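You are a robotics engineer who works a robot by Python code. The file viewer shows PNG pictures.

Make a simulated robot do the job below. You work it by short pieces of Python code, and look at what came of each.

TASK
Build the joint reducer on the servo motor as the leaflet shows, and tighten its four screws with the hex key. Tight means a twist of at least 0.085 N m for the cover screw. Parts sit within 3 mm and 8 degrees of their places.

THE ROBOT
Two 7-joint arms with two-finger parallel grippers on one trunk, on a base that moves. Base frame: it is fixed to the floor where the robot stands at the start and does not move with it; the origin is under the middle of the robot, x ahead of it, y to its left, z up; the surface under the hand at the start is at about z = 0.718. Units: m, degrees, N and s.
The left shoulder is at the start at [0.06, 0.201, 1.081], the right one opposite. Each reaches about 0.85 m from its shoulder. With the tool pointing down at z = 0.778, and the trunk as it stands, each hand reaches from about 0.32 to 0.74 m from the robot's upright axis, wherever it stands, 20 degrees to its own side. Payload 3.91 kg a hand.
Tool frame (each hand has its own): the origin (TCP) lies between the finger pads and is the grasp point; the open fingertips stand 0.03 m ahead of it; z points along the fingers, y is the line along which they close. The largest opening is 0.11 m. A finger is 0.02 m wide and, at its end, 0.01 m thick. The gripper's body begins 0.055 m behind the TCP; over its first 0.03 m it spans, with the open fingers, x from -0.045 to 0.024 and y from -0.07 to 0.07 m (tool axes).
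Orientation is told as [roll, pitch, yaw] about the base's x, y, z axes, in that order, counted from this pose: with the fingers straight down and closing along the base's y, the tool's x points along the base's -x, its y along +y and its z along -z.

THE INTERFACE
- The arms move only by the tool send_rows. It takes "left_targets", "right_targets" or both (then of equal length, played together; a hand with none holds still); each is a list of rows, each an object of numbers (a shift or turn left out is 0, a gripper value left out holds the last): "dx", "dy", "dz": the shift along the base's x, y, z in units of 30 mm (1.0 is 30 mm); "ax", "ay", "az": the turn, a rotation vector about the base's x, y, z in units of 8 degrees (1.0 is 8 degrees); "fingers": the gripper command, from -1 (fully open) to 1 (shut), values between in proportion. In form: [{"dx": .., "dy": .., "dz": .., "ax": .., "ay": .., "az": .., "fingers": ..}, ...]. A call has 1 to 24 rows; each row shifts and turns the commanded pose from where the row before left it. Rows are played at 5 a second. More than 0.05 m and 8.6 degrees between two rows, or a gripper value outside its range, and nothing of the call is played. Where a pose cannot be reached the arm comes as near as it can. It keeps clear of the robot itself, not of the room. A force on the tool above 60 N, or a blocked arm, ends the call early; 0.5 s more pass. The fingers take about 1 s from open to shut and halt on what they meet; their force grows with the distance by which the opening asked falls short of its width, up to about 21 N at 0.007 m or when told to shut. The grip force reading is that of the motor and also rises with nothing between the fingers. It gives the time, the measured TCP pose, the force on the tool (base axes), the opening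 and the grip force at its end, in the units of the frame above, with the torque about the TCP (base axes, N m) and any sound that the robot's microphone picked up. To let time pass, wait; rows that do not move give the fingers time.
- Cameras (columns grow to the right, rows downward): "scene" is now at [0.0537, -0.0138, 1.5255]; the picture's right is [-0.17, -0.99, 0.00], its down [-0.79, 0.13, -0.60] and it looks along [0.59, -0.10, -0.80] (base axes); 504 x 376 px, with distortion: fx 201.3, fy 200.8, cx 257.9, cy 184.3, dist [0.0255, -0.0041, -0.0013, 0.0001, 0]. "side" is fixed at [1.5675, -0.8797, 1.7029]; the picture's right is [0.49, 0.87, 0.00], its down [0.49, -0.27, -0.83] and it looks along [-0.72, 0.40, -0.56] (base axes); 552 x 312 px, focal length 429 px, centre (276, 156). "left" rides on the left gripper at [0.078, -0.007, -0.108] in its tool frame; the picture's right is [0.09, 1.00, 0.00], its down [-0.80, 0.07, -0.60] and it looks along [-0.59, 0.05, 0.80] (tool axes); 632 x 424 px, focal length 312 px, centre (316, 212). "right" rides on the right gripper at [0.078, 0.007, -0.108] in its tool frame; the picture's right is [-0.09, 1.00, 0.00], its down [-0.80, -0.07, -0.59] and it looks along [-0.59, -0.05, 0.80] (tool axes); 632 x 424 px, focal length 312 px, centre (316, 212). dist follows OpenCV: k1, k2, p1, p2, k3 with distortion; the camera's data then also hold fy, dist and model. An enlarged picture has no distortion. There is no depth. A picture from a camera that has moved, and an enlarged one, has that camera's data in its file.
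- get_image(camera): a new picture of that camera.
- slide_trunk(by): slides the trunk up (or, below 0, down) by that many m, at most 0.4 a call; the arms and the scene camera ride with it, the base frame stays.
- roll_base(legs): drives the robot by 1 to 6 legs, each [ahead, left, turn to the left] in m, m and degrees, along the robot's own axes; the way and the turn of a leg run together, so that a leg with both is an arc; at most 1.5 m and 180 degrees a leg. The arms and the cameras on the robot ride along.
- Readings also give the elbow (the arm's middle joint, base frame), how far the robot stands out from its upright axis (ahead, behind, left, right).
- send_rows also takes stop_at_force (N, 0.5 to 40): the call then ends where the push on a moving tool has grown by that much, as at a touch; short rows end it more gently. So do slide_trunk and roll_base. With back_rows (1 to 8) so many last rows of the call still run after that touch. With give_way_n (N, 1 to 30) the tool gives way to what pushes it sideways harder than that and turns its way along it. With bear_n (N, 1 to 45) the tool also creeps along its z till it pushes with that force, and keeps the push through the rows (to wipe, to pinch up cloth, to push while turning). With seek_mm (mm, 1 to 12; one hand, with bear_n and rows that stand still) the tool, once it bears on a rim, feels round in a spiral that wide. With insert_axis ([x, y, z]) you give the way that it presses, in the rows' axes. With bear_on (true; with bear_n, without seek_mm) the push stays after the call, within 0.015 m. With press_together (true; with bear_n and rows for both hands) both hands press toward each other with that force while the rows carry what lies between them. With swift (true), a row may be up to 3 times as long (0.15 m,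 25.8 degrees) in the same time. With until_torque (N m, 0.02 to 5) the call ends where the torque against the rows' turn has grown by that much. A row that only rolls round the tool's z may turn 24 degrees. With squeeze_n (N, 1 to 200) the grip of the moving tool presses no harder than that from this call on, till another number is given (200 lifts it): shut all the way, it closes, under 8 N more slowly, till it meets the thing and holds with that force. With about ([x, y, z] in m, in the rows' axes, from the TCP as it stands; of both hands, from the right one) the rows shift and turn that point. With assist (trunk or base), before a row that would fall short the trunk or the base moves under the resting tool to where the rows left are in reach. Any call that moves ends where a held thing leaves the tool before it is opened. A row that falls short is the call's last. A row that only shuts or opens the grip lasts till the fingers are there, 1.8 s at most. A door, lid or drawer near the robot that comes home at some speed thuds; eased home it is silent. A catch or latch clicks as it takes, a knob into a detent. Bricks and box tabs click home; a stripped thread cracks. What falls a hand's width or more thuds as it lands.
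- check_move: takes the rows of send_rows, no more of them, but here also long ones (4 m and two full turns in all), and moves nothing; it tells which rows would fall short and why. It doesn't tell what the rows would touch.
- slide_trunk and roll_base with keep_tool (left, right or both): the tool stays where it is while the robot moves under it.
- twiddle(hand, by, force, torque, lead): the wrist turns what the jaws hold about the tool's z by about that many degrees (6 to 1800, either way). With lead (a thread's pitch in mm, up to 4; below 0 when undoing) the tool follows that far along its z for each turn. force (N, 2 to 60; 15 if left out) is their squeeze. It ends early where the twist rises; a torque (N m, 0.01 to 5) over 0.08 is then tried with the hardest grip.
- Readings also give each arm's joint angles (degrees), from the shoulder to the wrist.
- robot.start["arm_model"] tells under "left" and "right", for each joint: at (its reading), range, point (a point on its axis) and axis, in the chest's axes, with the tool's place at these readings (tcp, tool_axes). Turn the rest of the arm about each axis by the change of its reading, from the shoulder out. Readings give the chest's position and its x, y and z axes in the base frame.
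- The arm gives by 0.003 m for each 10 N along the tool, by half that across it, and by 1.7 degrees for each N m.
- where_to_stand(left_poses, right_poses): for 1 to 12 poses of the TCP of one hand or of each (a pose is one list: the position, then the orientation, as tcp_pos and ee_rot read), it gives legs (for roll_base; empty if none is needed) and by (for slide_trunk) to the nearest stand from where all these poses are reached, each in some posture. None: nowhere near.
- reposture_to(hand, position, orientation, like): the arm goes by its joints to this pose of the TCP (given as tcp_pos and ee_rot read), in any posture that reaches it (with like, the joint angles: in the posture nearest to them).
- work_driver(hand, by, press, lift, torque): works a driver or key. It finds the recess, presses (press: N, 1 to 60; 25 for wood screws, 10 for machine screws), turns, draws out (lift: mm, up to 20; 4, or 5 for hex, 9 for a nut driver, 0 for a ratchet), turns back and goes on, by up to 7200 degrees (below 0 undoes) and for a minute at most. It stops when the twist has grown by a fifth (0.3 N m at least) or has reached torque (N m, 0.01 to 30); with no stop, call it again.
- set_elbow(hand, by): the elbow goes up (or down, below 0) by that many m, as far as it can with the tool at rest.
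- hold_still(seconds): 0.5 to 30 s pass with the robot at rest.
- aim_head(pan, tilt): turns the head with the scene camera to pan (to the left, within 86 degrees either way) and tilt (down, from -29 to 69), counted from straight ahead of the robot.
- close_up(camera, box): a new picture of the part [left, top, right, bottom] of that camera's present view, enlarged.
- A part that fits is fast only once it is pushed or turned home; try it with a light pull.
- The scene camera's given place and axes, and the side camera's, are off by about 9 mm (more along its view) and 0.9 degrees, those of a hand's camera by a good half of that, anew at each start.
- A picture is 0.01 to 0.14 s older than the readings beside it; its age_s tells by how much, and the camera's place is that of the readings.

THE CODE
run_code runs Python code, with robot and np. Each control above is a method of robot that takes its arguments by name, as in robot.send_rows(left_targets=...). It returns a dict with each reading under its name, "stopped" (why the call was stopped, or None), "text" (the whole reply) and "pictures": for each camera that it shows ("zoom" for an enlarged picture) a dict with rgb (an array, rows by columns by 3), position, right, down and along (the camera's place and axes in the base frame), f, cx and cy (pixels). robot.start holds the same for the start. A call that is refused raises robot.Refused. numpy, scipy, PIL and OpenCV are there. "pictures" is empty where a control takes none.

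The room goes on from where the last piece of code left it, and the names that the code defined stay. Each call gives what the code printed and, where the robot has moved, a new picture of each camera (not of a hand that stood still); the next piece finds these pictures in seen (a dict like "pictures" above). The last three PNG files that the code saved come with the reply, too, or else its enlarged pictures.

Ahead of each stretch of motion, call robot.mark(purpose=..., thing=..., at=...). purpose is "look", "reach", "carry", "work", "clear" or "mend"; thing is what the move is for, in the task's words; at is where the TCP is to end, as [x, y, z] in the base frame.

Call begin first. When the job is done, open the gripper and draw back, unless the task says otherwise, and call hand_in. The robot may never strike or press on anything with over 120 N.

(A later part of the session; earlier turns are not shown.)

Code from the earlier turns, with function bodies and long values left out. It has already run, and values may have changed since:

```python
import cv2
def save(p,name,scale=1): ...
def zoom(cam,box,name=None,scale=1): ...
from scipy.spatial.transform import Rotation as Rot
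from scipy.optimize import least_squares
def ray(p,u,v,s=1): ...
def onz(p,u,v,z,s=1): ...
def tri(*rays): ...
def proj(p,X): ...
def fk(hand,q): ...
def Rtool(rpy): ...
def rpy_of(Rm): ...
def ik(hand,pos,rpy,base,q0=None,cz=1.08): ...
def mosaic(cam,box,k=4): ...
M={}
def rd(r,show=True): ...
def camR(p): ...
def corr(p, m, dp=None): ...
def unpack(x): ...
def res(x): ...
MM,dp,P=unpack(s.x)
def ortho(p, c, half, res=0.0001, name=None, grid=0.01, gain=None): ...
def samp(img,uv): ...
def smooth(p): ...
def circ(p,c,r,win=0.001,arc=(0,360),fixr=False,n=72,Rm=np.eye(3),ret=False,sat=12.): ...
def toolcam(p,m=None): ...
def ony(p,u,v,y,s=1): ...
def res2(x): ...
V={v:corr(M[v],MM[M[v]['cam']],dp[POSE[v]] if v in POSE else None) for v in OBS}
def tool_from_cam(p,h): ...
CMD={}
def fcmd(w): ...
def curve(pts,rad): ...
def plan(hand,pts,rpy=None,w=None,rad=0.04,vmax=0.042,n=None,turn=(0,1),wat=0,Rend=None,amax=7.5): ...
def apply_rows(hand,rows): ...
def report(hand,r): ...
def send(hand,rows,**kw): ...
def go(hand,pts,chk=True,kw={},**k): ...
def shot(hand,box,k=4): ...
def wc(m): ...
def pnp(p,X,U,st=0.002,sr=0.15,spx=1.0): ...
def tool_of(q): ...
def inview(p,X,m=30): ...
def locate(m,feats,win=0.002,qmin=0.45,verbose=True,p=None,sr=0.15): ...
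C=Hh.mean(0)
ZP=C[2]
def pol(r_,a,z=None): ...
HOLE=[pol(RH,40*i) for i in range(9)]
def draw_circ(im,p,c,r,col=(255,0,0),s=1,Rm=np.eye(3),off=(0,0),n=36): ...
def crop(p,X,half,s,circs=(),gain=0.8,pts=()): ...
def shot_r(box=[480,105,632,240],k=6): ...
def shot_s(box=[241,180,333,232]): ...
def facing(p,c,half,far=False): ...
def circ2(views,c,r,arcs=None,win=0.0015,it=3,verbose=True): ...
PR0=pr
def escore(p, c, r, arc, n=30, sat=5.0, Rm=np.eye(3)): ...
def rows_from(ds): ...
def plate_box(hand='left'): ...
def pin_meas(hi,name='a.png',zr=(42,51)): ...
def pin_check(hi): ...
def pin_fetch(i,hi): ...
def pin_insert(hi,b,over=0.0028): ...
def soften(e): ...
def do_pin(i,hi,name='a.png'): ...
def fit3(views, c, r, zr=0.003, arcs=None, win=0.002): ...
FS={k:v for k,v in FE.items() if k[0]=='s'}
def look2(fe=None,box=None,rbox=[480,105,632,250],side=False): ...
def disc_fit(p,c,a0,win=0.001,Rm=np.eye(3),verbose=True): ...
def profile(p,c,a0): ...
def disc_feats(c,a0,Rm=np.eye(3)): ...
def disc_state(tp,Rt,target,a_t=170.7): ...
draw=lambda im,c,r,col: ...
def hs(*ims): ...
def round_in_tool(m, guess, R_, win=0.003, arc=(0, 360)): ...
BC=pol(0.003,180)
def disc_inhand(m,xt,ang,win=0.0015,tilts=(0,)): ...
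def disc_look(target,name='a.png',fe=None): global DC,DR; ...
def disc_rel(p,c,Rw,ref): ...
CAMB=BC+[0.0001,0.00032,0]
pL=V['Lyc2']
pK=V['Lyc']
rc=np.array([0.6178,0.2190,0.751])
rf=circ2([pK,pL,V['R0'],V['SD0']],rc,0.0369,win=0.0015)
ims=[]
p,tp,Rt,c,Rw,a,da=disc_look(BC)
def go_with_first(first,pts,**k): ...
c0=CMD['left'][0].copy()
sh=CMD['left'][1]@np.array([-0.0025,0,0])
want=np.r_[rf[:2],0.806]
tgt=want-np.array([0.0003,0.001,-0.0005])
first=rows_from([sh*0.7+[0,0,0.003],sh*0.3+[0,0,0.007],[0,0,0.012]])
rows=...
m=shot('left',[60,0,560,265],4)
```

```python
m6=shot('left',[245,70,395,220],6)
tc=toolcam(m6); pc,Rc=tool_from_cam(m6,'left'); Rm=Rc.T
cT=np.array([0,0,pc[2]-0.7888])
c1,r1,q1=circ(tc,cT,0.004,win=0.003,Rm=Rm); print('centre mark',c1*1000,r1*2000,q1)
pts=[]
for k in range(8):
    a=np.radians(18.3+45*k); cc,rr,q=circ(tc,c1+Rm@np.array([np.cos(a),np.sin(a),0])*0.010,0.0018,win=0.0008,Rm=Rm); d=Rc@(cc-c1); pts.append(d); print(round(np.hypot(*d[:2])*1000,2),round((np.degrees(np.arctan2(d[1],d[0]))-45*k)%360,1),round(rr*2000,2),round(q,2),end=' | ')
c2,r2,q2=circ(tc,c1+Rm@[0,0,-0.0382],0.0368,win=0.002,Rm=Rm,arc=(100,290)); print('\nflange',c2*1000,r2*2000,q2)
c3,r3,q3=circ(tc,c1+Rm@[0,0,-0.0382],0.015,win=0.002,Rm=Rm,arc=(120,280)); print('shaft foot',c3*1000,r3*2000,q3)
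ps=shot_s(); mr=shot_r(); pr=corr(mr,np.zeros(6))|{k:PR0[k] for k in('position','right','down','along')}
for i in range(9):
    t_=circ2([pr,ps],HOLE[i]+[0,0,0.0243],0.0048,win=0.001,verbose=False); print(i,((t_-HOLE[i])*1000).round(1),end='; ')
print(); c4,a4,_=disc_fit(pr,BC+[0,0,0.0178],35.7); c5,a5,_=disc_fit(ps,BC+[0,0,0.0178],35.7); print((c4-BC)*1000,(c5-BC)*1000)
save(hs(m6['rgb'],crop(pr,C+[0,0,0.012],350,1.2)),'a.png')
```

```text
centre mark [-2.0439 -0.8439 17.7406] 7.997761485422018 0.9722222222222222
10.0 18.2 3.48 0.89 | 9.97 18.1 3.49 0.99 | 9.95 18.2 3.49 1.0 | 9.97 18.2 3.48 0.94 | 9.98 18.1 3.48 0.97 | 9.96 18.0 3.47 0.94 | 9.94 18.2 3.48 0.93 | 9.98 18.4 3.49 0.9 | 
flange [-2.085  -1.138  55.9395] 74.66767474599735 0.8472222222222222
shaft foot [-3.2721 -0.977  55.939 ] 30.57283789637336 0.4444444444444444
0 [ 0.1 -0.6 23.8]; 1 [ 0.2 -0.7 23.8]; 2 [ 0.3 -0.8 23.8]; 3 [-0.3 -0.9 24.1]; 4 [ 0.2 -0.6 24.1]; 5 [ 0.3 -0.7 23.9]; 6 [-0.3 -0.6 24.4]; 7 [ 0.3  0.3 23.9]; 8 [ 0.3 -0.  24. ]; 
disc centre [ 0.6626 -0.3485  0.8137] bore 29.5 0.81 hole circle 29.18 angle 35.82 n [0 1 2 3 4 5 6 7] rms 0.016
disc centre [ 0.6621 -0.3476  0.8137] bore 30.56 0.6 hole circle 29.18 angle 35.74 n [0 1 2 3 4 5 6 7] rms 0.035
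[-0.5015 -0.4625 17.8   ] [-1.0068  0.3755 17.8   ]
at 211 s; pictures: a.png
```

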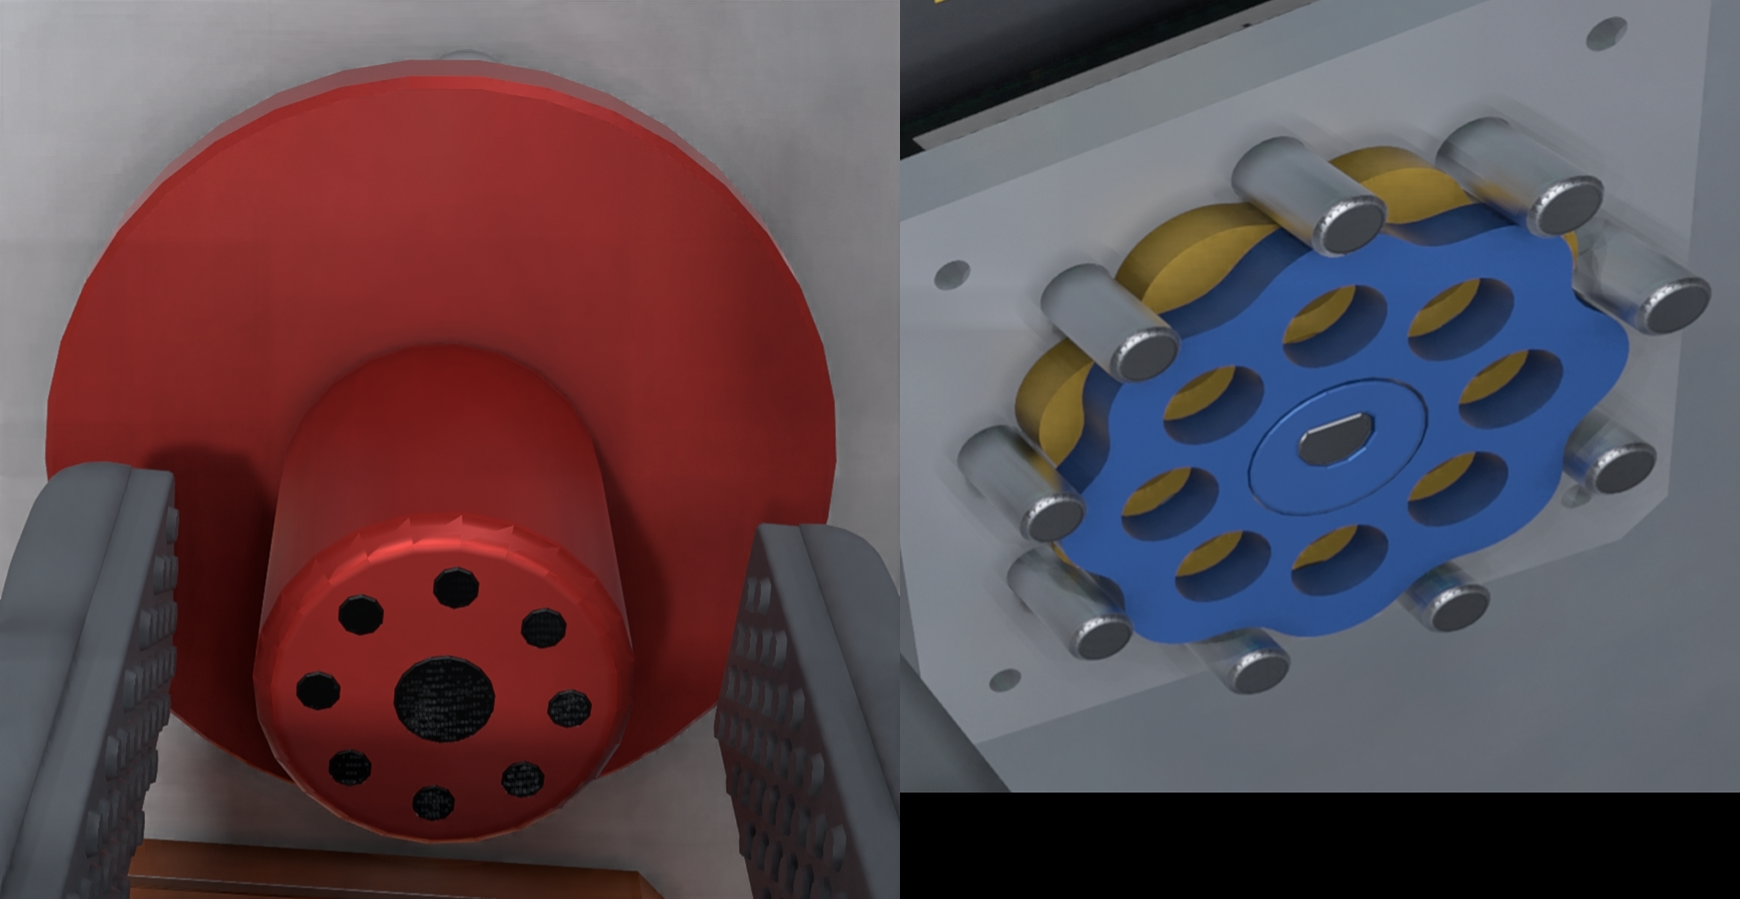

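```python
d=Rc@np.array([c1[0],c1[1],0]); e=soften(d[:2]); c0=CMD['left'][0].copy()
r=send('left',plan('left',[c0+np.r_[e,-0.006],c0+np.r_[e,-0.0145]],rad=0.004,n=5)+[dict(),dict(fingers=1.0)])
def carrier_inhand(m,guess,ang):
    tc=toolcam(m); Rm=np.diag([1.,-1,-1]); c1,r1,q1=circ(tc,guess,0.004,win=0.003,Rm=Rm)
    Rm=Rot.from_euler('z',ang,degrees=True).as_matrix()@Rm; loc=[np.zeros(3)]; U=[proj(tc,c1)]
    for k in range(8):
        l=np.array([np.cos(np.radians(45*k)),np.sin(np.radians(45*k)),0])*0.01002
        cc,rr,q=circ(tc,c1+Rm@l,0.00175,win=0.0008,Rm=Rm)
        if q>0.6: loc.append(l);U.append(proj(tc,cc))
    loc=np.array(loc);U=np.array(U)
    f=lambda x:np.r_[(proj(tc,c1+x[:3]+loc@(Rot.from_rotvec(x[3:]).as_matrix()@Rm).T)-U).ravel()/0.15,x[3:5]/0.01]
    s=least_squares(f,np.zeros(6),x_scale=0.001); c=c1+s.x[:3]; Rm=Rot.from_rotvec(s.x[3:]).as_matrix()@Rm
    Rf=np.diag([1.,-1,-1]); c2,r2,q2=circ(tc,c-Rm[:,2]*0.0382,0.0373,win=0.0015,Rm=Rf,arc=(-75,75))
    print('carrier top in tool',(c*1000).round(2),'normal',Rm[:,2].round(4),'angle',np.degrees(np.arctan2(Rm[1,0],Rm[0,0])).round(2),len(loc),'flange',(c2*1000).round(2),round(r2*2000,2),round(q2,2))
    return c,Rm
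m6=shot('left',[235,80,410,255],6); KC,KR=carrier_inhand(m6,np.array([0,0,0.003]),180); save(m6,'a.png',0.6)
```

```text
t=213.5 left cmd [0.6184 0.2178 0.792 ] tcp-cmd [-2.4  0.5  0. ]  rot [0.3, 0.3, 17.7] F [1.0, -0.7, 1.0] T [0.01, -0.02, -0.01] open 0.0296 21.8 | stopped: None
    ["left joints allow a turn about the tool's z of: [200.0, -230.0]"]
carrier top in tool [-0.53  0.32  4.02] normal [ 0.0103  0.0067 -0.9999] angle 179.47 9 flange [-0.4   0.02 42.22] 74.95 0.9
at 214 s; pictures: scene, left, side, a.png
```

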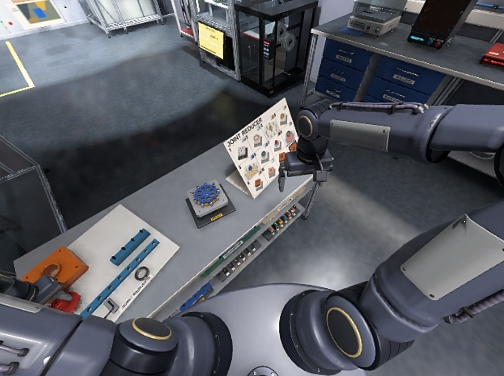

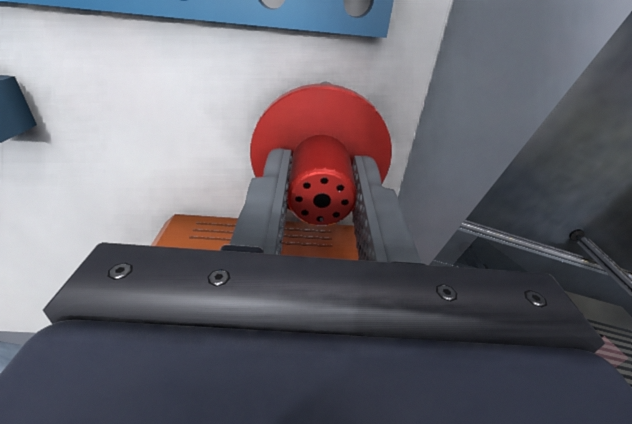

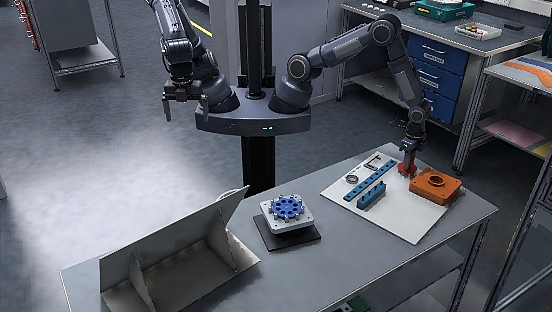

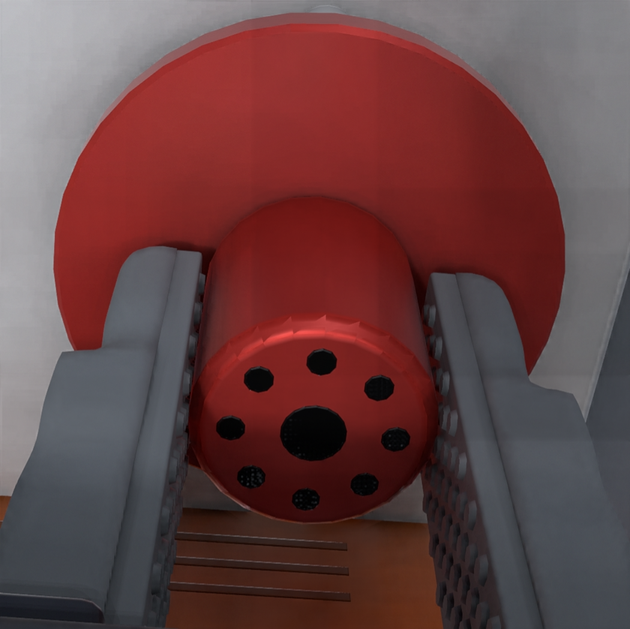

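```python
KT=C+[-0.00025,-0.0001,0]
yaw=-9.6; Rg=Rtool((0,0,yaw))
tgt=np.r_[(KT-Rg@[-0.0004,0,0.066])[:2],0.891]-np.array([0.0009,-0.0003,-0.0009])
c0=CMD['left'][0].copy()
robot.mark(purpose='carry',thing='red carrier',at=[tgt[0],tgt[1],0.863])
rows=plan('left',[[c0[0],c0[1],0.915],[tgt[0],tgt[1],0.92],tgt],rad=[0.07,0.025,0],vmax=0.0495,rpy=(0,0,yaw),turn=(0.25,0.85))
print(len(rows)); rows=rows+rows_from([[0,0,-0.003],[0,0,-0.002]])[:24-len(rows)]
r=send('left',rows)
def right_view(box=[470,105,632,260],fe=None):
    mr=shot_r(box); p0=corr(mr,np.zeros(6))|{k:PR0[k] for k in('position','right','down','along')}
    X=[];U=[]
    for n,(c0,r0,fx) in (fe or FS).items():
        if inview(p0,c0):
            c,r_,q=circ(p0,c0,r0,win=0.001,fixr=True)
            if q>0.75: X.append(c0);U.append(proj(p0,c))
    if len(X)>=2:
        p1,x,e=pnp(p0,np.array(X),np.array(U),st=0.0005,sr=0.03,spx=0.3); print('right cam',len(X),'shift',(x[:3]*1000).round(2),np.degrees(x[3:]).round(3),'rms',np.sqrt((e**2).mean()).round(2)); return p1
    return p0
m=shot('left',[160,0,480,255],4); p,tp,Rt=locate(m,FS,win=0.0035,qmin=0.6); save(m,'a.png',0.7)
m6=shot('left',[235,80,410,255],6); KC,KR=carrier_inhand(m6,KC,180)
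pr=right_view(); ps=shot_s()
cs=[(tp+Rt@(KC+[0,0,0.061])+Rt@KR@np.array([np.cos(k*np.pi/4),np.sin(k*np.pi/4),0])*0.02915,0.005,(0,255,0)) for k in range(8)]
save(hs(crop(pr,C+[0,0,0.03],220,2.2,cs,gain=0.6),crop(ps,C+[0,0,0.03],100,5,cs,gain=0.6))[:,:1990],'b.png')
```

```text
22
t=219.2 left cmd [ 0.6586 -0.3472  0.8869] tcp-cmd [-0.4  2.4 -0.7]  rot [0.3, 0.2, -10.0] F [-0.2, -0.8, -2.8] T [-0.02, -0.01, 0.01] open 0.0296 20.9 | stopped: None
    ["left joints allow a turn about the tool's z of: [230.0, -170.0]"]
located by ['s0', 's1', 's3'] rms px 0.28 shift [ 1.04 -1.31 -0.52] [ 0.01  0.04 -0.02] tool [ 0.6604 -0.3474  0.887 ] [ 0.37  0.25 -9.95] tool-cmd [ 1.87 -0.17  0.09]
carrier top in tool [-0.5   0.31  4.02] normal [ 0.0088  0.006  -0.9999] angle 179.47 9 flange [-0.42  0.03 42.22] 75.0 0.9
right cam 3 shift [ 0.13 -0.03 -0.12] [ 0.007  0.006 -0.001] rms 0.11
at 219 s; pictures: scene, left, side, a.png, b.png
```

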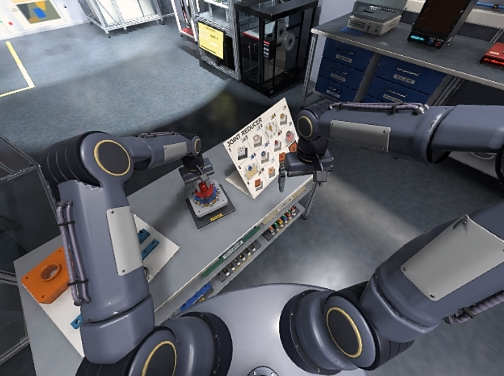

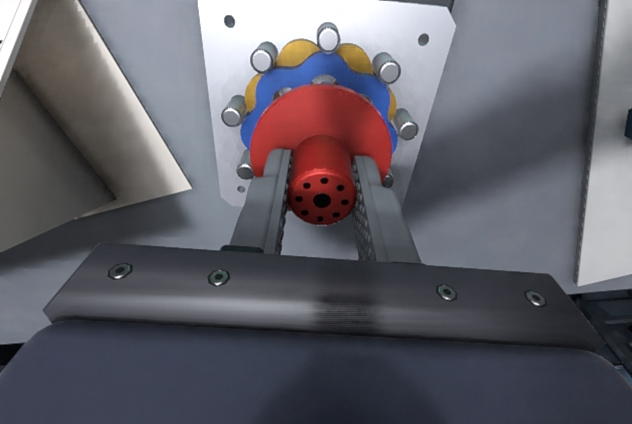

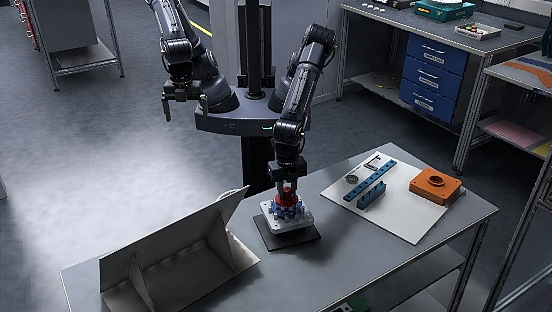

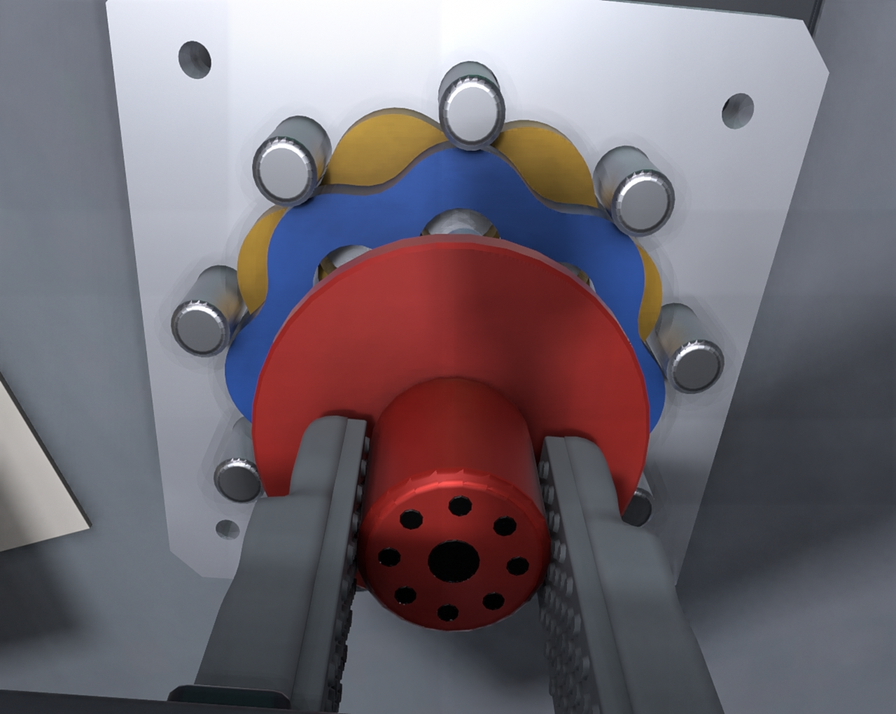

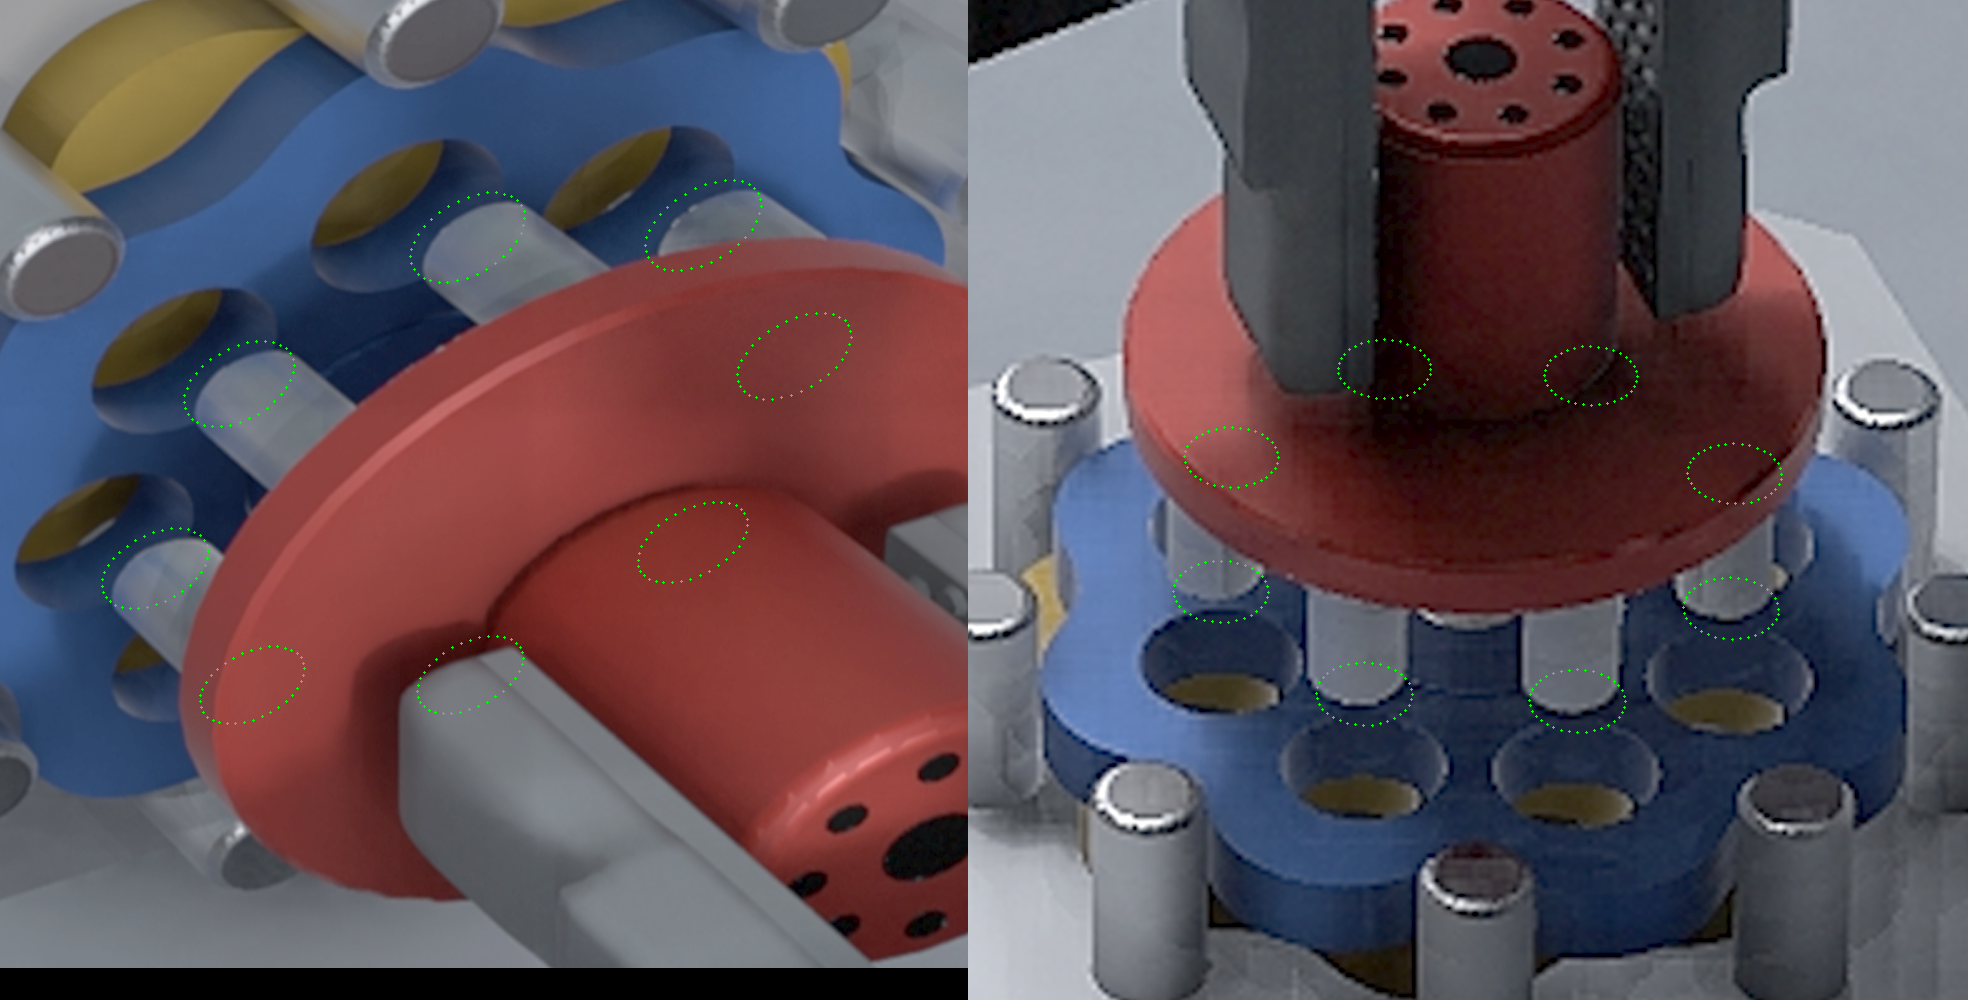

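```python
def side_view(box=[241,172,333,224]):
    p0=shot_s(box); X=[];U=[]
    for n,(c0,r0,fx) in FS.items():
        if inview(p0,c0,10):
            c,r_,q=circ(p0,c0,r0,win=0.002,fixr=True)
            if q>0.75 and n!='sx': X.append(c0);U.append(proj(p0,c))
    d=(np.array(U)-proj(p0,np.array(X))); print('side px offsets',d.round(2).tolist()); d=np.median(d,0)
    p0['cx']+=d[0]; p0['cy']+=d[1]; return p0
ps=side_view()
def kfit(pr,ps,b0,a0):
    G=np.stack(np.meshgrid(np.arange(-1.5,1.51,0.1),np.arange(-1.5,1.51,0.1),np.arange(-1.5,3.01,0.15),indexing='ij'),-1).reshape(-1,3)/1000+b0
    sc=0
    for v,ks in ((pr,(3,4,5,6)),(ps,(6,7,0,1))):
        for k in ks:
            a=np.radians(a0+45*k); l=np.array([np.cos(a),np.sin(a),0])*0.02915
            sc=sc+escore(v,G+l,0.005,facing(v,b0,75),n=14)*(1.5 if v is pr else 1)
    return G[sc.argmax()]
b0=tp+Rt@np.array([-0.00038,-0.00013,0.065]); aw=rpy_of(Rt)[2]+0.53
b=kfit(pr,ps,b0,aw); print('left est',((b0-KT)*1000).round(2),'right+side',((b-KT)*1000).round(2),'in tool',Rt.T@(b-tp)*1000,'yaw',aw)
cs=[(b+np.array([np.cos(np.radians(aw+45*k)),np.sin(np.radians(aw+45*k)),0])*0.02915,0.005,(0,255,0)) for k in range(8)]
save(hs(crop(pr,C+[0,0,0.03],220,2.0,cs,gain=0.6),crop(ps,C+[0,0,0.03],100,4.4,cs,gain=0.6)),'b.png')
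```

```text
side px offsets [[-0.2, -0.53]]
left est [ 0.72  0.46 26.1 ] right+side [ 0.22  0.56 28.5 ] in tool [ 0.1401 -0.1025 62.6024] yaw -9.416067439411634
at 219 s; pictures: b.png
```

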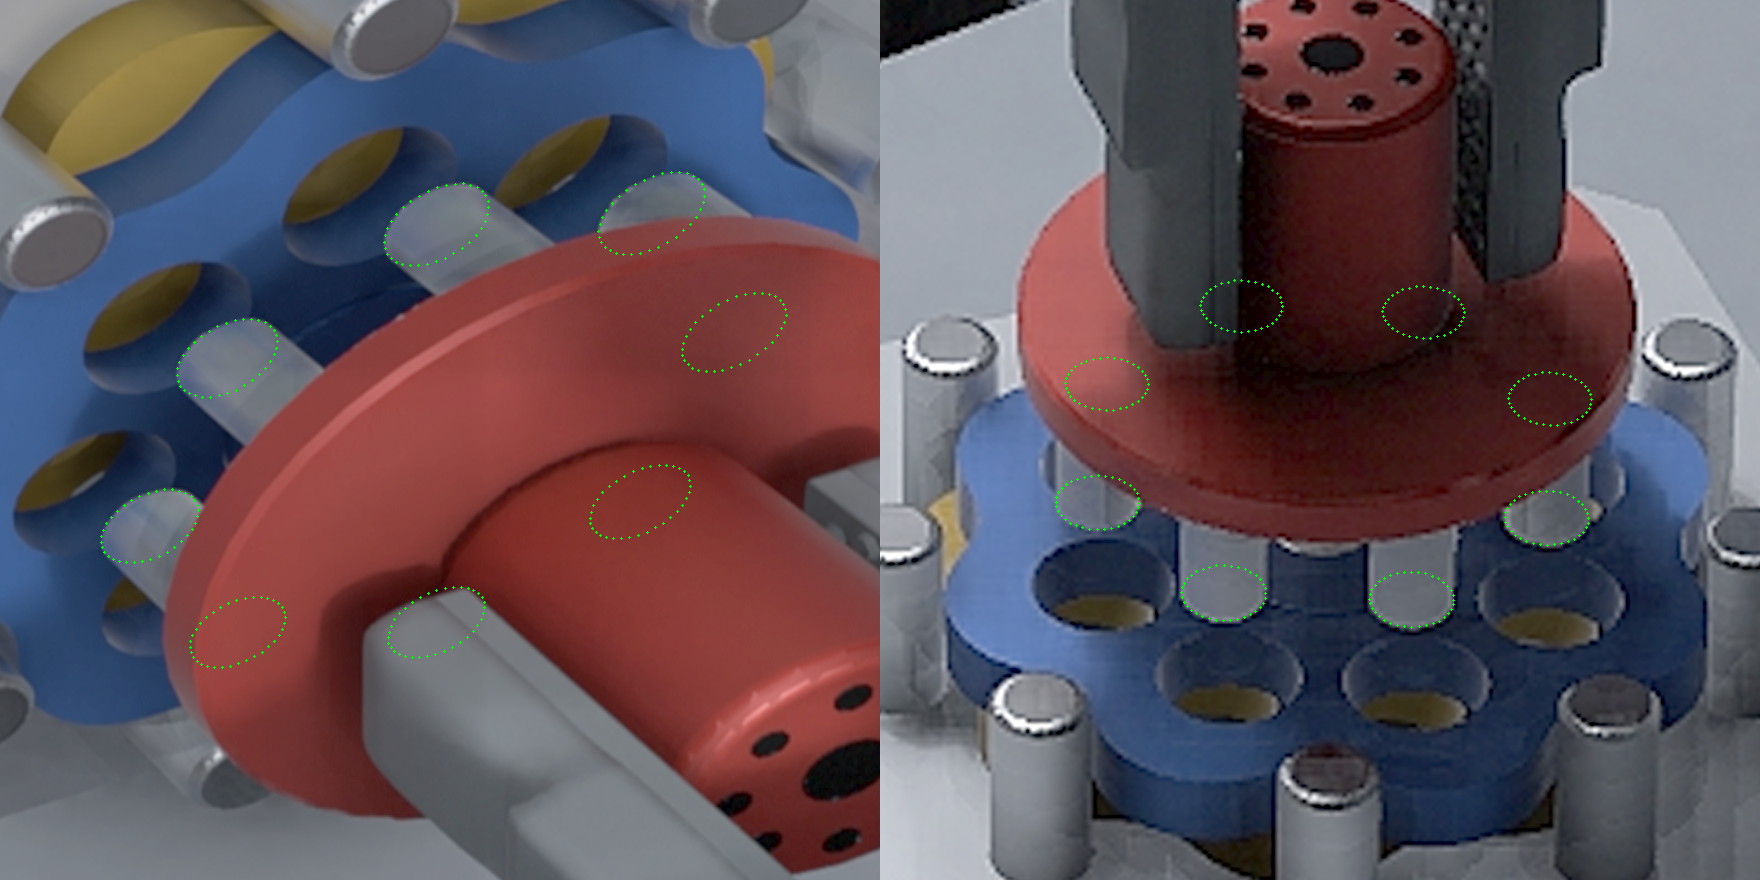

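```python
KB=Rt.T@(b-tp)
robot.mark(purpose='work',thing='red carrier',at=[tp[0],tp[1],0.860])
rows=rows_from([[0,-0.0002,-0.002],[0,-0.0002,-0.003],[0,0,-0.003],[0,0,-0.002],[0,0,-0.002],[0,0,-0.002],[0,0,-0.0015],[0,0,-0.001]])
r=send('left',rows+[dict(),dict()],stop_at_force=6)
m=shot('left',[160,0,480,255],4); p,tp,Rt=locate(m,FS,win=0.0035,qmin=0.6); save(m,'a.png',0.5)
print('tips - aim',((tp+Rt@KB-KT)*1000).round(2))
```

```text
t=221.4 left cmd [ 0.6586 -0.3476  0.8704] tcp-cmd [-1.1  0.7 -0.5]  rot [0.3, 0.2, -9.9] F [0.7, 1.0, -1.4] T [0.01, -0.01, 0.01] open 0.0296 20.9 | stopped: None
    ["left joints allow a turn about the tool's z of: [230.0, -170.0]"]
located by ['s0', 's1', 's3'] rms px 0.42 shift [ 2.08 -2.31  0.57] [0.02 0.05 0.03] tool [ 0.6599 -0.3478  0.8701] [ 0.29  0.28 -9.95] tool-cmd [ 1.32 -0.11 -0.27]
tips - aim [-0.37  0.15 11.64]
at 221 s; pictures: scene, left, side, a.png
```

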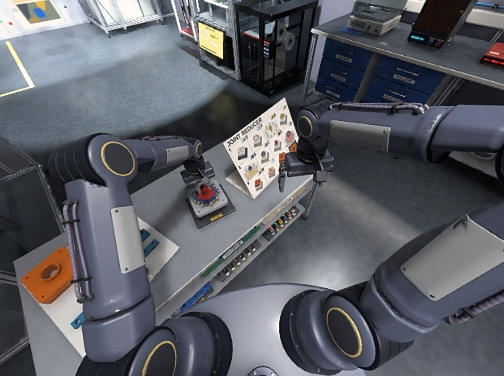

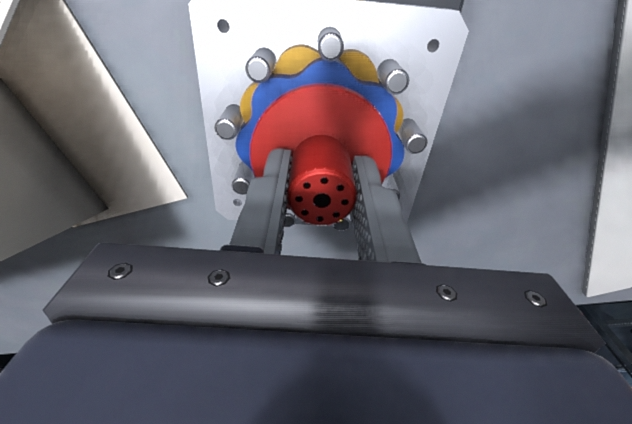

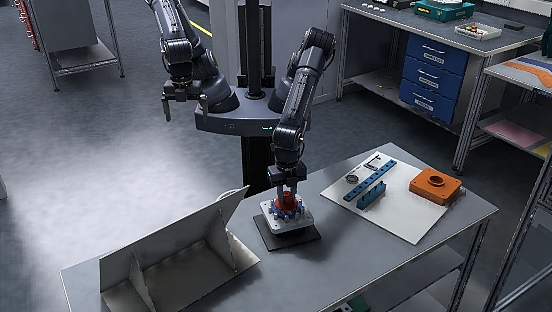

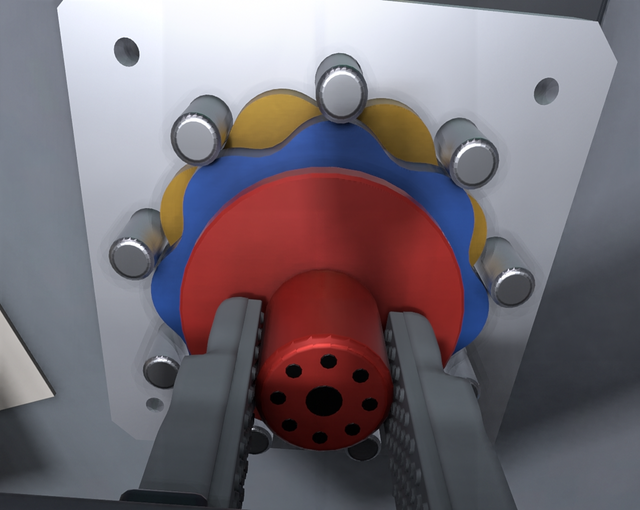

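```python
rows=rows_from([[0,0,-0.0012],[0,0,-0.0012],[0,0,-0.0012],[0,0,-0.002],[0,0,-0.0025],[0,0,-0.002],[0,0,-0.0015],[0,0,-0.0008]])
r=send('left',rows+[dict(),dict()],stop_at_force=12)
m=shot('left',[160,0,480,255],4); p,tp,Rt=locate(m,FS,win=0.0035,qmin=0.6)
print('tips - aim',((tp+Rt@KB-KT)*1000).round(2))
m6=shot('left',[235,80,410,255],6); KC2,KR2=carrier_inhand(m6,KC,180)
pr=right_view(); ps=shot_s([241,172,333,224])
save(hs(crop(pr,C+[0,0,0.025],300,1.4,gain=0.7),crop(ps,C+[0,0,0.025],130,3.2,gain=0.6)),'a.png')
```

```text
t=223.6 left cmd [ 0.6586 -0.3476  0.858 ] tcp-cmd [-0.9 -0.3  1.6]  rot [0.2, 0.2, -10.0] F [-2.3, 2.3, 6.5] T [0.0, 0.0, -0.03] open 0.0296 21.4 | stopped: None
    ["left joints allow a turn about the tool's z of: [230.0, -170.0]"]
located by ['s0', 's1', 's3'] rms px 0.50 shift [ 1.9  -1.83  0.3 ] [0.04 0.09 0.05] tool [ 0.6598 -0.3486  0.8603] [ 0.37  0.14 -9.95] tool-cmd [ 1.22 -0.94  2.26]
tips - aim [-0.31 -0.63  1.77]
carrier top in tool [-0.53  0.3   4.02] normal [ 0.008   0.0048 -1.    ] angle 179.46 9 flange [-0.41  0.07 42.22] 75.04 0.92
right cam 3 shift [ 0.07  0.06 -0.2 ] [0.007 0.008 0.005] rms 0.12
at 224 s; pictures: scene, left, side, a.png
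```

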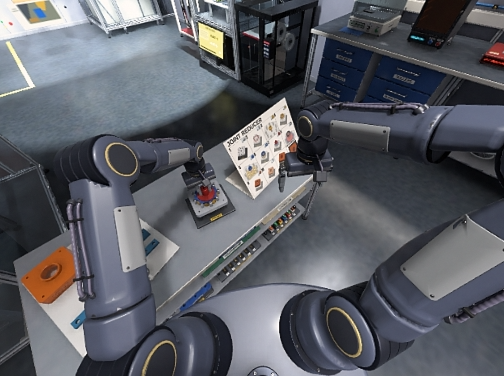

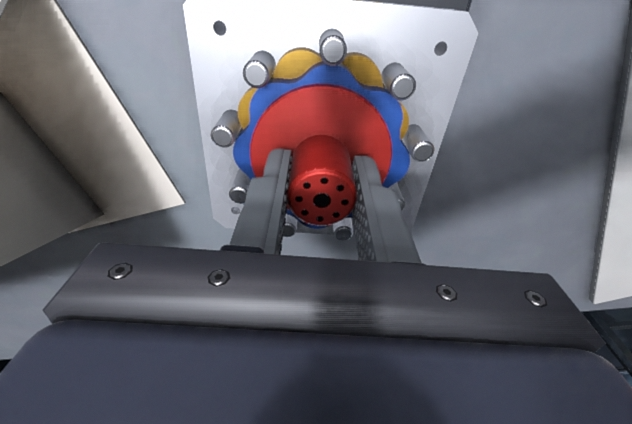

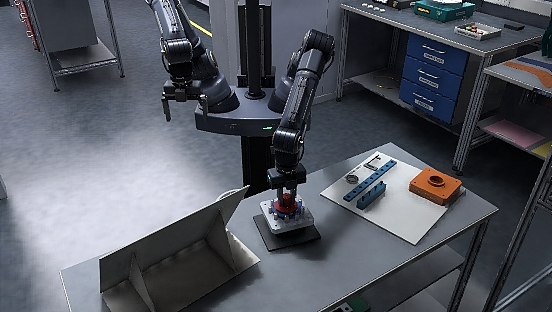

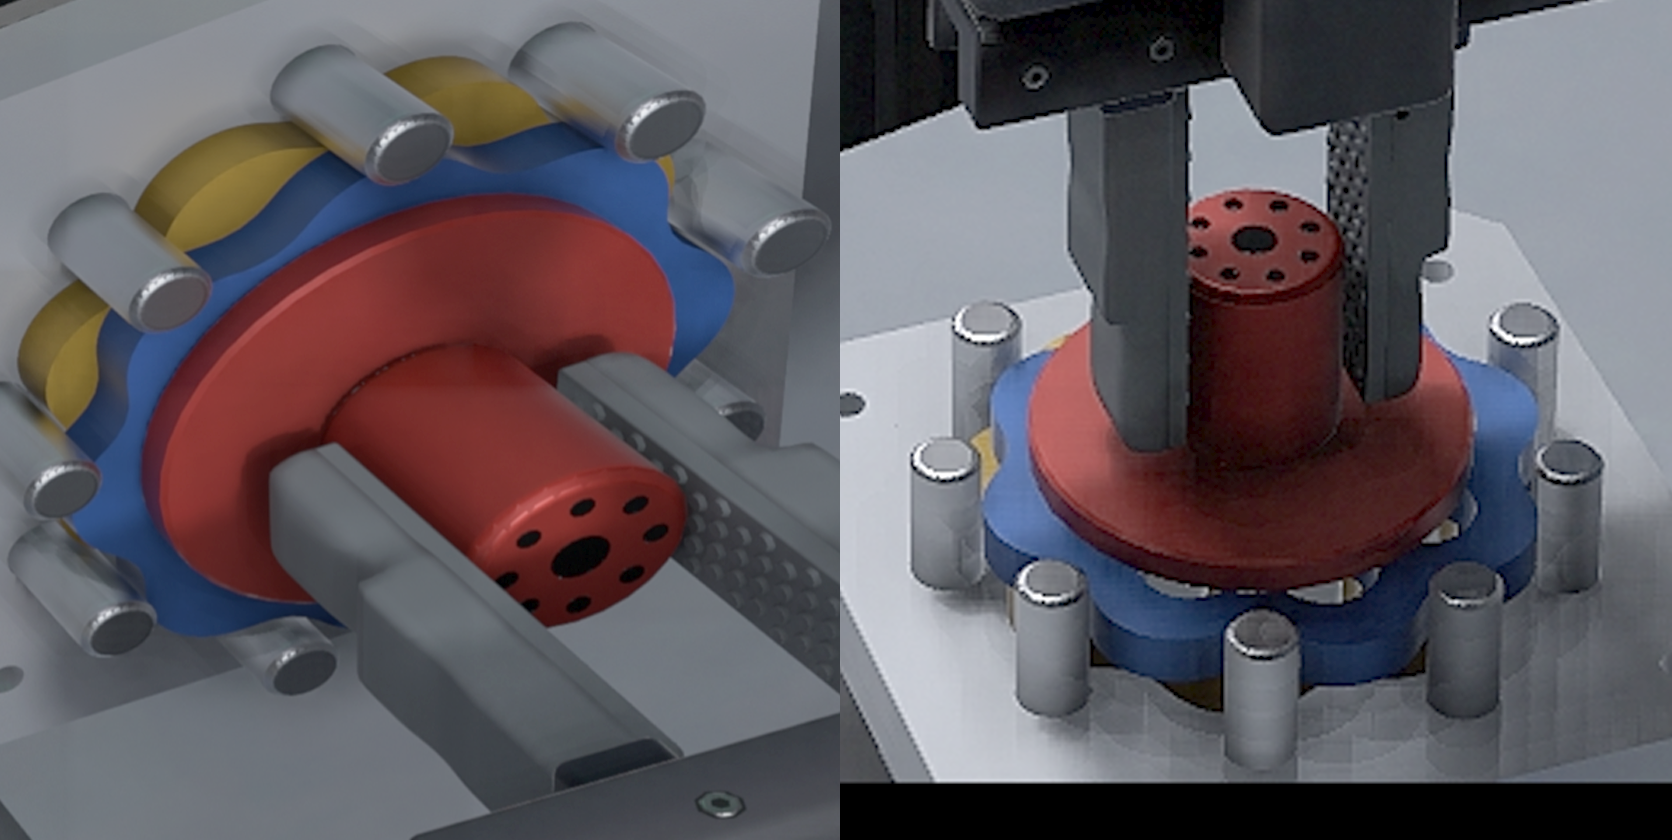

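```python
r=send('left',rows_from([[0.0002,0.0003,0.0010],[0.0002,0.0002,0.0007]])+[dict(),dict()])
m=shot('left',[160,0,480,255],4); p,tp,Rt=locate(m,FS,win=0.0035,qmin=0.6)
print('tips - C',((tp+Rt@KB-C)*1000).round(2))
pr=right_view(); ps=shot_s([241,172,333,224])
kt=circ2([p,pr,ps],tp+Rt@np.array([0,0.0002,0.002]),0.004,win=0.002); print('top - C',(kt-C)*1000)
kf=circ2([p,pr],np.r_[C[:2],ZP+0.024],0.0372,arcs=[(100,250),(130,270)],win=0.0015); print('flange - C',(kf-C)*1000)
save(crop(p,kt,200,1.5),'a.png')
```

```text
t=224.5 left cmd [ 0.659  -0.3471  0.8597] tcp-cmd [-1.9  1.4  0.3]  rot [0.2, 0.1, -9.9] F [0.0, -1.4, 2.5] T [0.1, -0.06, -0.01] open 0.0296 20.9 | stopped: None
    ["left joints allow a turn about the tool's z of: [230.0, -170.0]"]
located by ['s0', 's1', 's3'] rms px 0.35 shift [ 1.49 -0.64  0.79] [0.04 0.05 0.03] tool [ 0.6599 -0.3477  0.8602] [ 0.21  0.22 -9.94] tool-cmd [ 0.92 -0.6   0.53]
tips - C [-0.58 -0.04  1.74]
right cam 3 shift [ 0.11 -0.17 -0.09] [ 0.007  0.007 -0.007] rms 0.13
circ2 [ 0.6591 -0.3475  0.8582] miss mm [0.05 0.06 0.02] [0.49, 0.76, 0.78]
top - C [-1.0333 -0.0031 62.3187]
circ2 [ 0.6593 -0.3475  0.8203] miss mm [0.02 0.02] [0.82, 1.0]
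flange - C [-0.8518 -0.0221 24.3738]
at 225 s; pictures: scene, side, a.png
```

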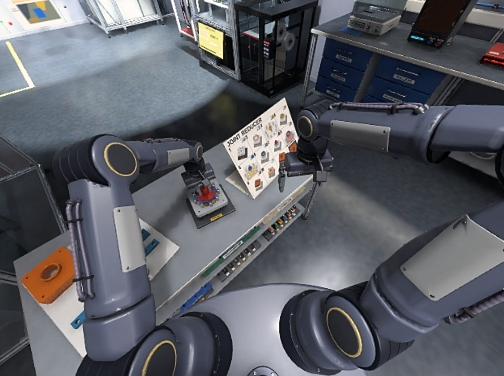

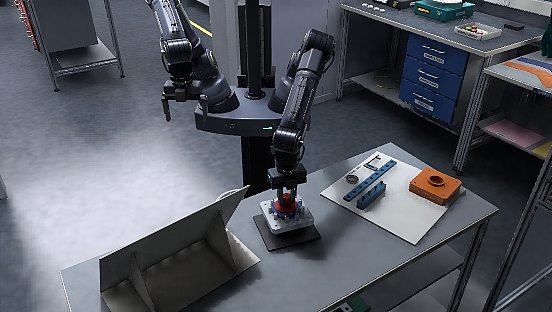

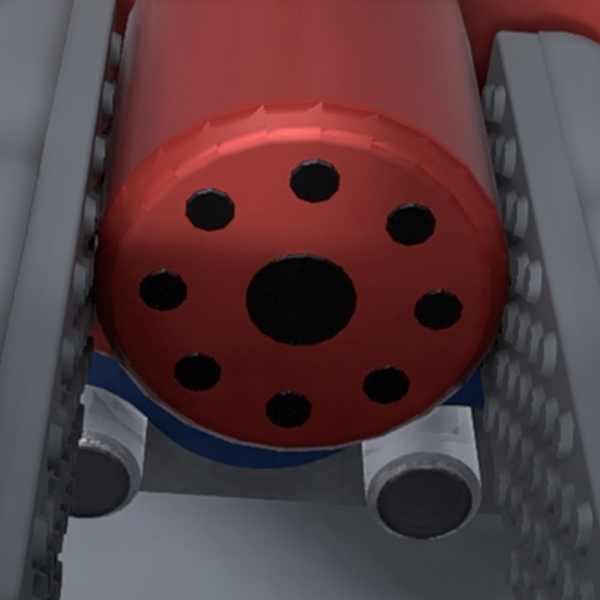

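```python
r=send('left',rows_from([[0.0004,0,0.0003],[0.0004,0,0.0002]])+[dict(),dict()])
m=shot('left',[160,0,480,255],4); p,tp,Rt=locate(m,FS,win=0.0035,qmin=0.6)
pr=right_view(); ps=shot_s([241,172,333,224])
kt=circ2([p,pr,ps],tp+Rt@np.array([0,0.0002,0.002]),0.004,win=0.002); print('top - C',(kt-C)*1000)
kf=circ2([p,pr],np.r_[C[:2],ZP+0.024],0.0372,arcs=[(100,250),(130,270)],win=0.0015); print('flange - C',(kf-C)*1000)
# bearing from the stored pictures
pb=wc(M['Lbc'])
for v in (V['L0'],):
    for r0 in (0.0153,0.0235):
        print(circ(v,np.r_[P['br'][:2],0.7385],r0,win=0.0008))
save(hs(ortho(V['L0'],np.r_[P['br'][:2],0.7385],0.03,0.0001,grid=0.005),crop(V['SD0'],P['br'],50,6),crop(pb,P['br'],150,2)),'a.png')
```

```text
t=225.4 left cmd [ 0.6598 -0.3471  0.8602] tcp-cmd [-2.2  1.1 -0.2]  rot [0.3, 0.2, -10.0] F [0.6, 1.3, -0.5] T [-0.05, 0.02, 0.0] open 0.0296 21.7 | stopped: None
    ["left joints allow a turn about the tool's z of: [230.0, -170.0]"]
located by ['s0', 's1', 's3'] rms px 0.40 shift [ 1.09 -0.23  0.23] [0.05 0.07 0.05] tool [ 0.6604 -0.3478  0.8603] [ 0.25  0.29 -9.97] tool-cmd [ 0.59 -0.65  0.07]
right cam 3 shift [ 0.11  0.04 -0.05] [0.008 0.004 0.002] rms 0.1
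circ2 [ 0.6596 -0.3477  0.8583] miss mm [0.15 0.15 0.07] [0.51, 0.72, 0.71]
top - C [-0.4805 -0.131  62.3797]
circ2 [ 0.6597 -0.3476  0.8203] miss mm [0.02 0.02] [0.83, 1.0]
flange - C [-0.3663 -0.0658 24.3823]
(array([ 0.5621, -0.0016,  0.7385]), np.float64(0.01609741100844548), 0.3888888888888889)
(array([ 0.5618, -0.0009,  0.7385]), np.float64(0.022760420111905842), 0.5694444444444444)
at 225 s; pictures: scene, side, a.png
```

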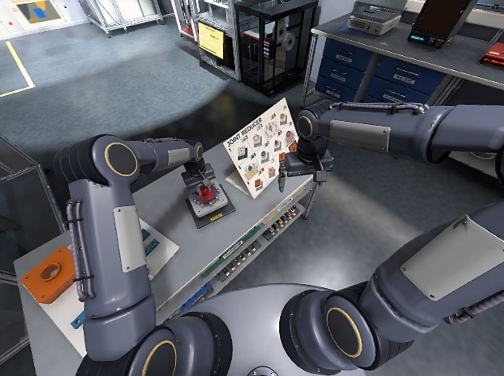

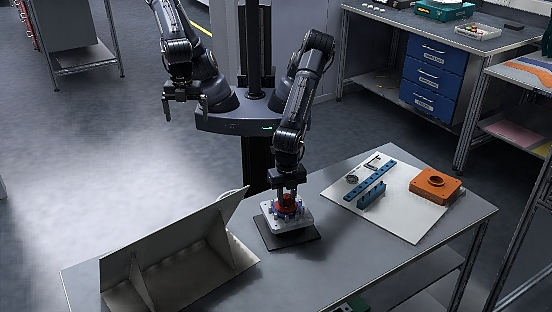

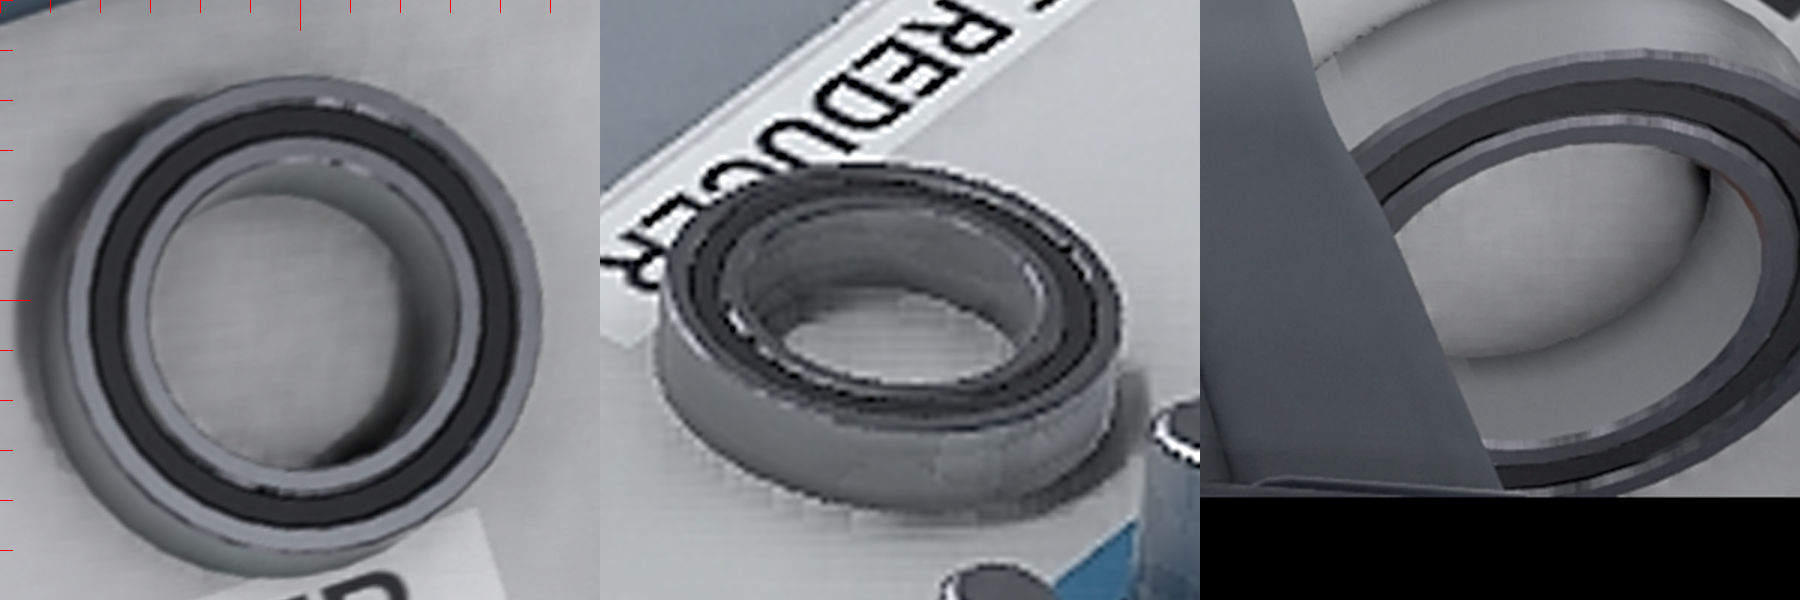

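```python
P['br']=np.array([0.5607,-0.0013,0.7383]); KF=kf.copy(); KTOP=kt.copy()
c0=CMD['left'][0].copy()
robot.mark(purpose='clear',thing='red carrier',at=[c0[0],c0[1],0.91])
send('left',[dict(fingers=fcmd(0.058))])
want=np.r_[P['br'][:2],0.779]; tgt=want-np.array([0.0,0.001,-0.0008])
robot.mark(purpose='reach',thing='bearing',at=[want[0],want[1],0.761])
rows=plan('left',[[c0[0],c0[1],0.925],[tgt[0],tgt[1],0.89],tgt+[0,0,0.003]],rad=[0.025,0.07,0],vmax=0.048)+rows_from([[0,0,-0.003]])
print(len(rows))
r=send('left',rows)
m6=shot('left',[265,100,380,210],6); save(m6,'a.png')
tc=toolcam(m6); pc,Rc=tool_from_cam(m6,'left')
for r0 in (0.0155,0.0177,0.0212,0.0235):
    c1,r1,q1=circ(tc,np.array([0,0,pc[2]-0.7383]),r0,win=0.003,Rm=Rc.T); print((c1*1000).round(2),round(r1*2000,2),round(q1,2))
```

```text
t=226.2 left cmd [ 0.6598 -0.3471  0.8602] tcp-cmd [-0.2  2.2 -2.3]  rot [0.3, 0.2, -10.0] F [0.6, 0.3, 0.9] T [0.0, 0.01, 0.02] open 0.0578 0.0 | stopped: None
    ["left joints allow a turn about the tool's z of: [230.0, -170.0]"]
18
t=230.2 left cmd [ 0.5607 -0.0023  0.7798] tcp-cmd [-0.9  2.5  1. ]  rot [0.4, 0.4, -10.0] F [0.7, 0.1, 0.1] T [0.02, 0.02, -0.01] open 0.0578 0.1 | stopped: None
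    ["left joints allow a turn about the tool's z of: [220.0, -250.0]"]
[-0.49 -1.32 43.84] 31.74 0.57
[ 0.08 -1.39 43.84] 36.24 0.54
[ 0.04 -1.52 43.84] 43.06 0.51
[-0.28 -1.26 43.84] 47.52 0.81
at 230 s; pictures: scene, left, side, a.png
```

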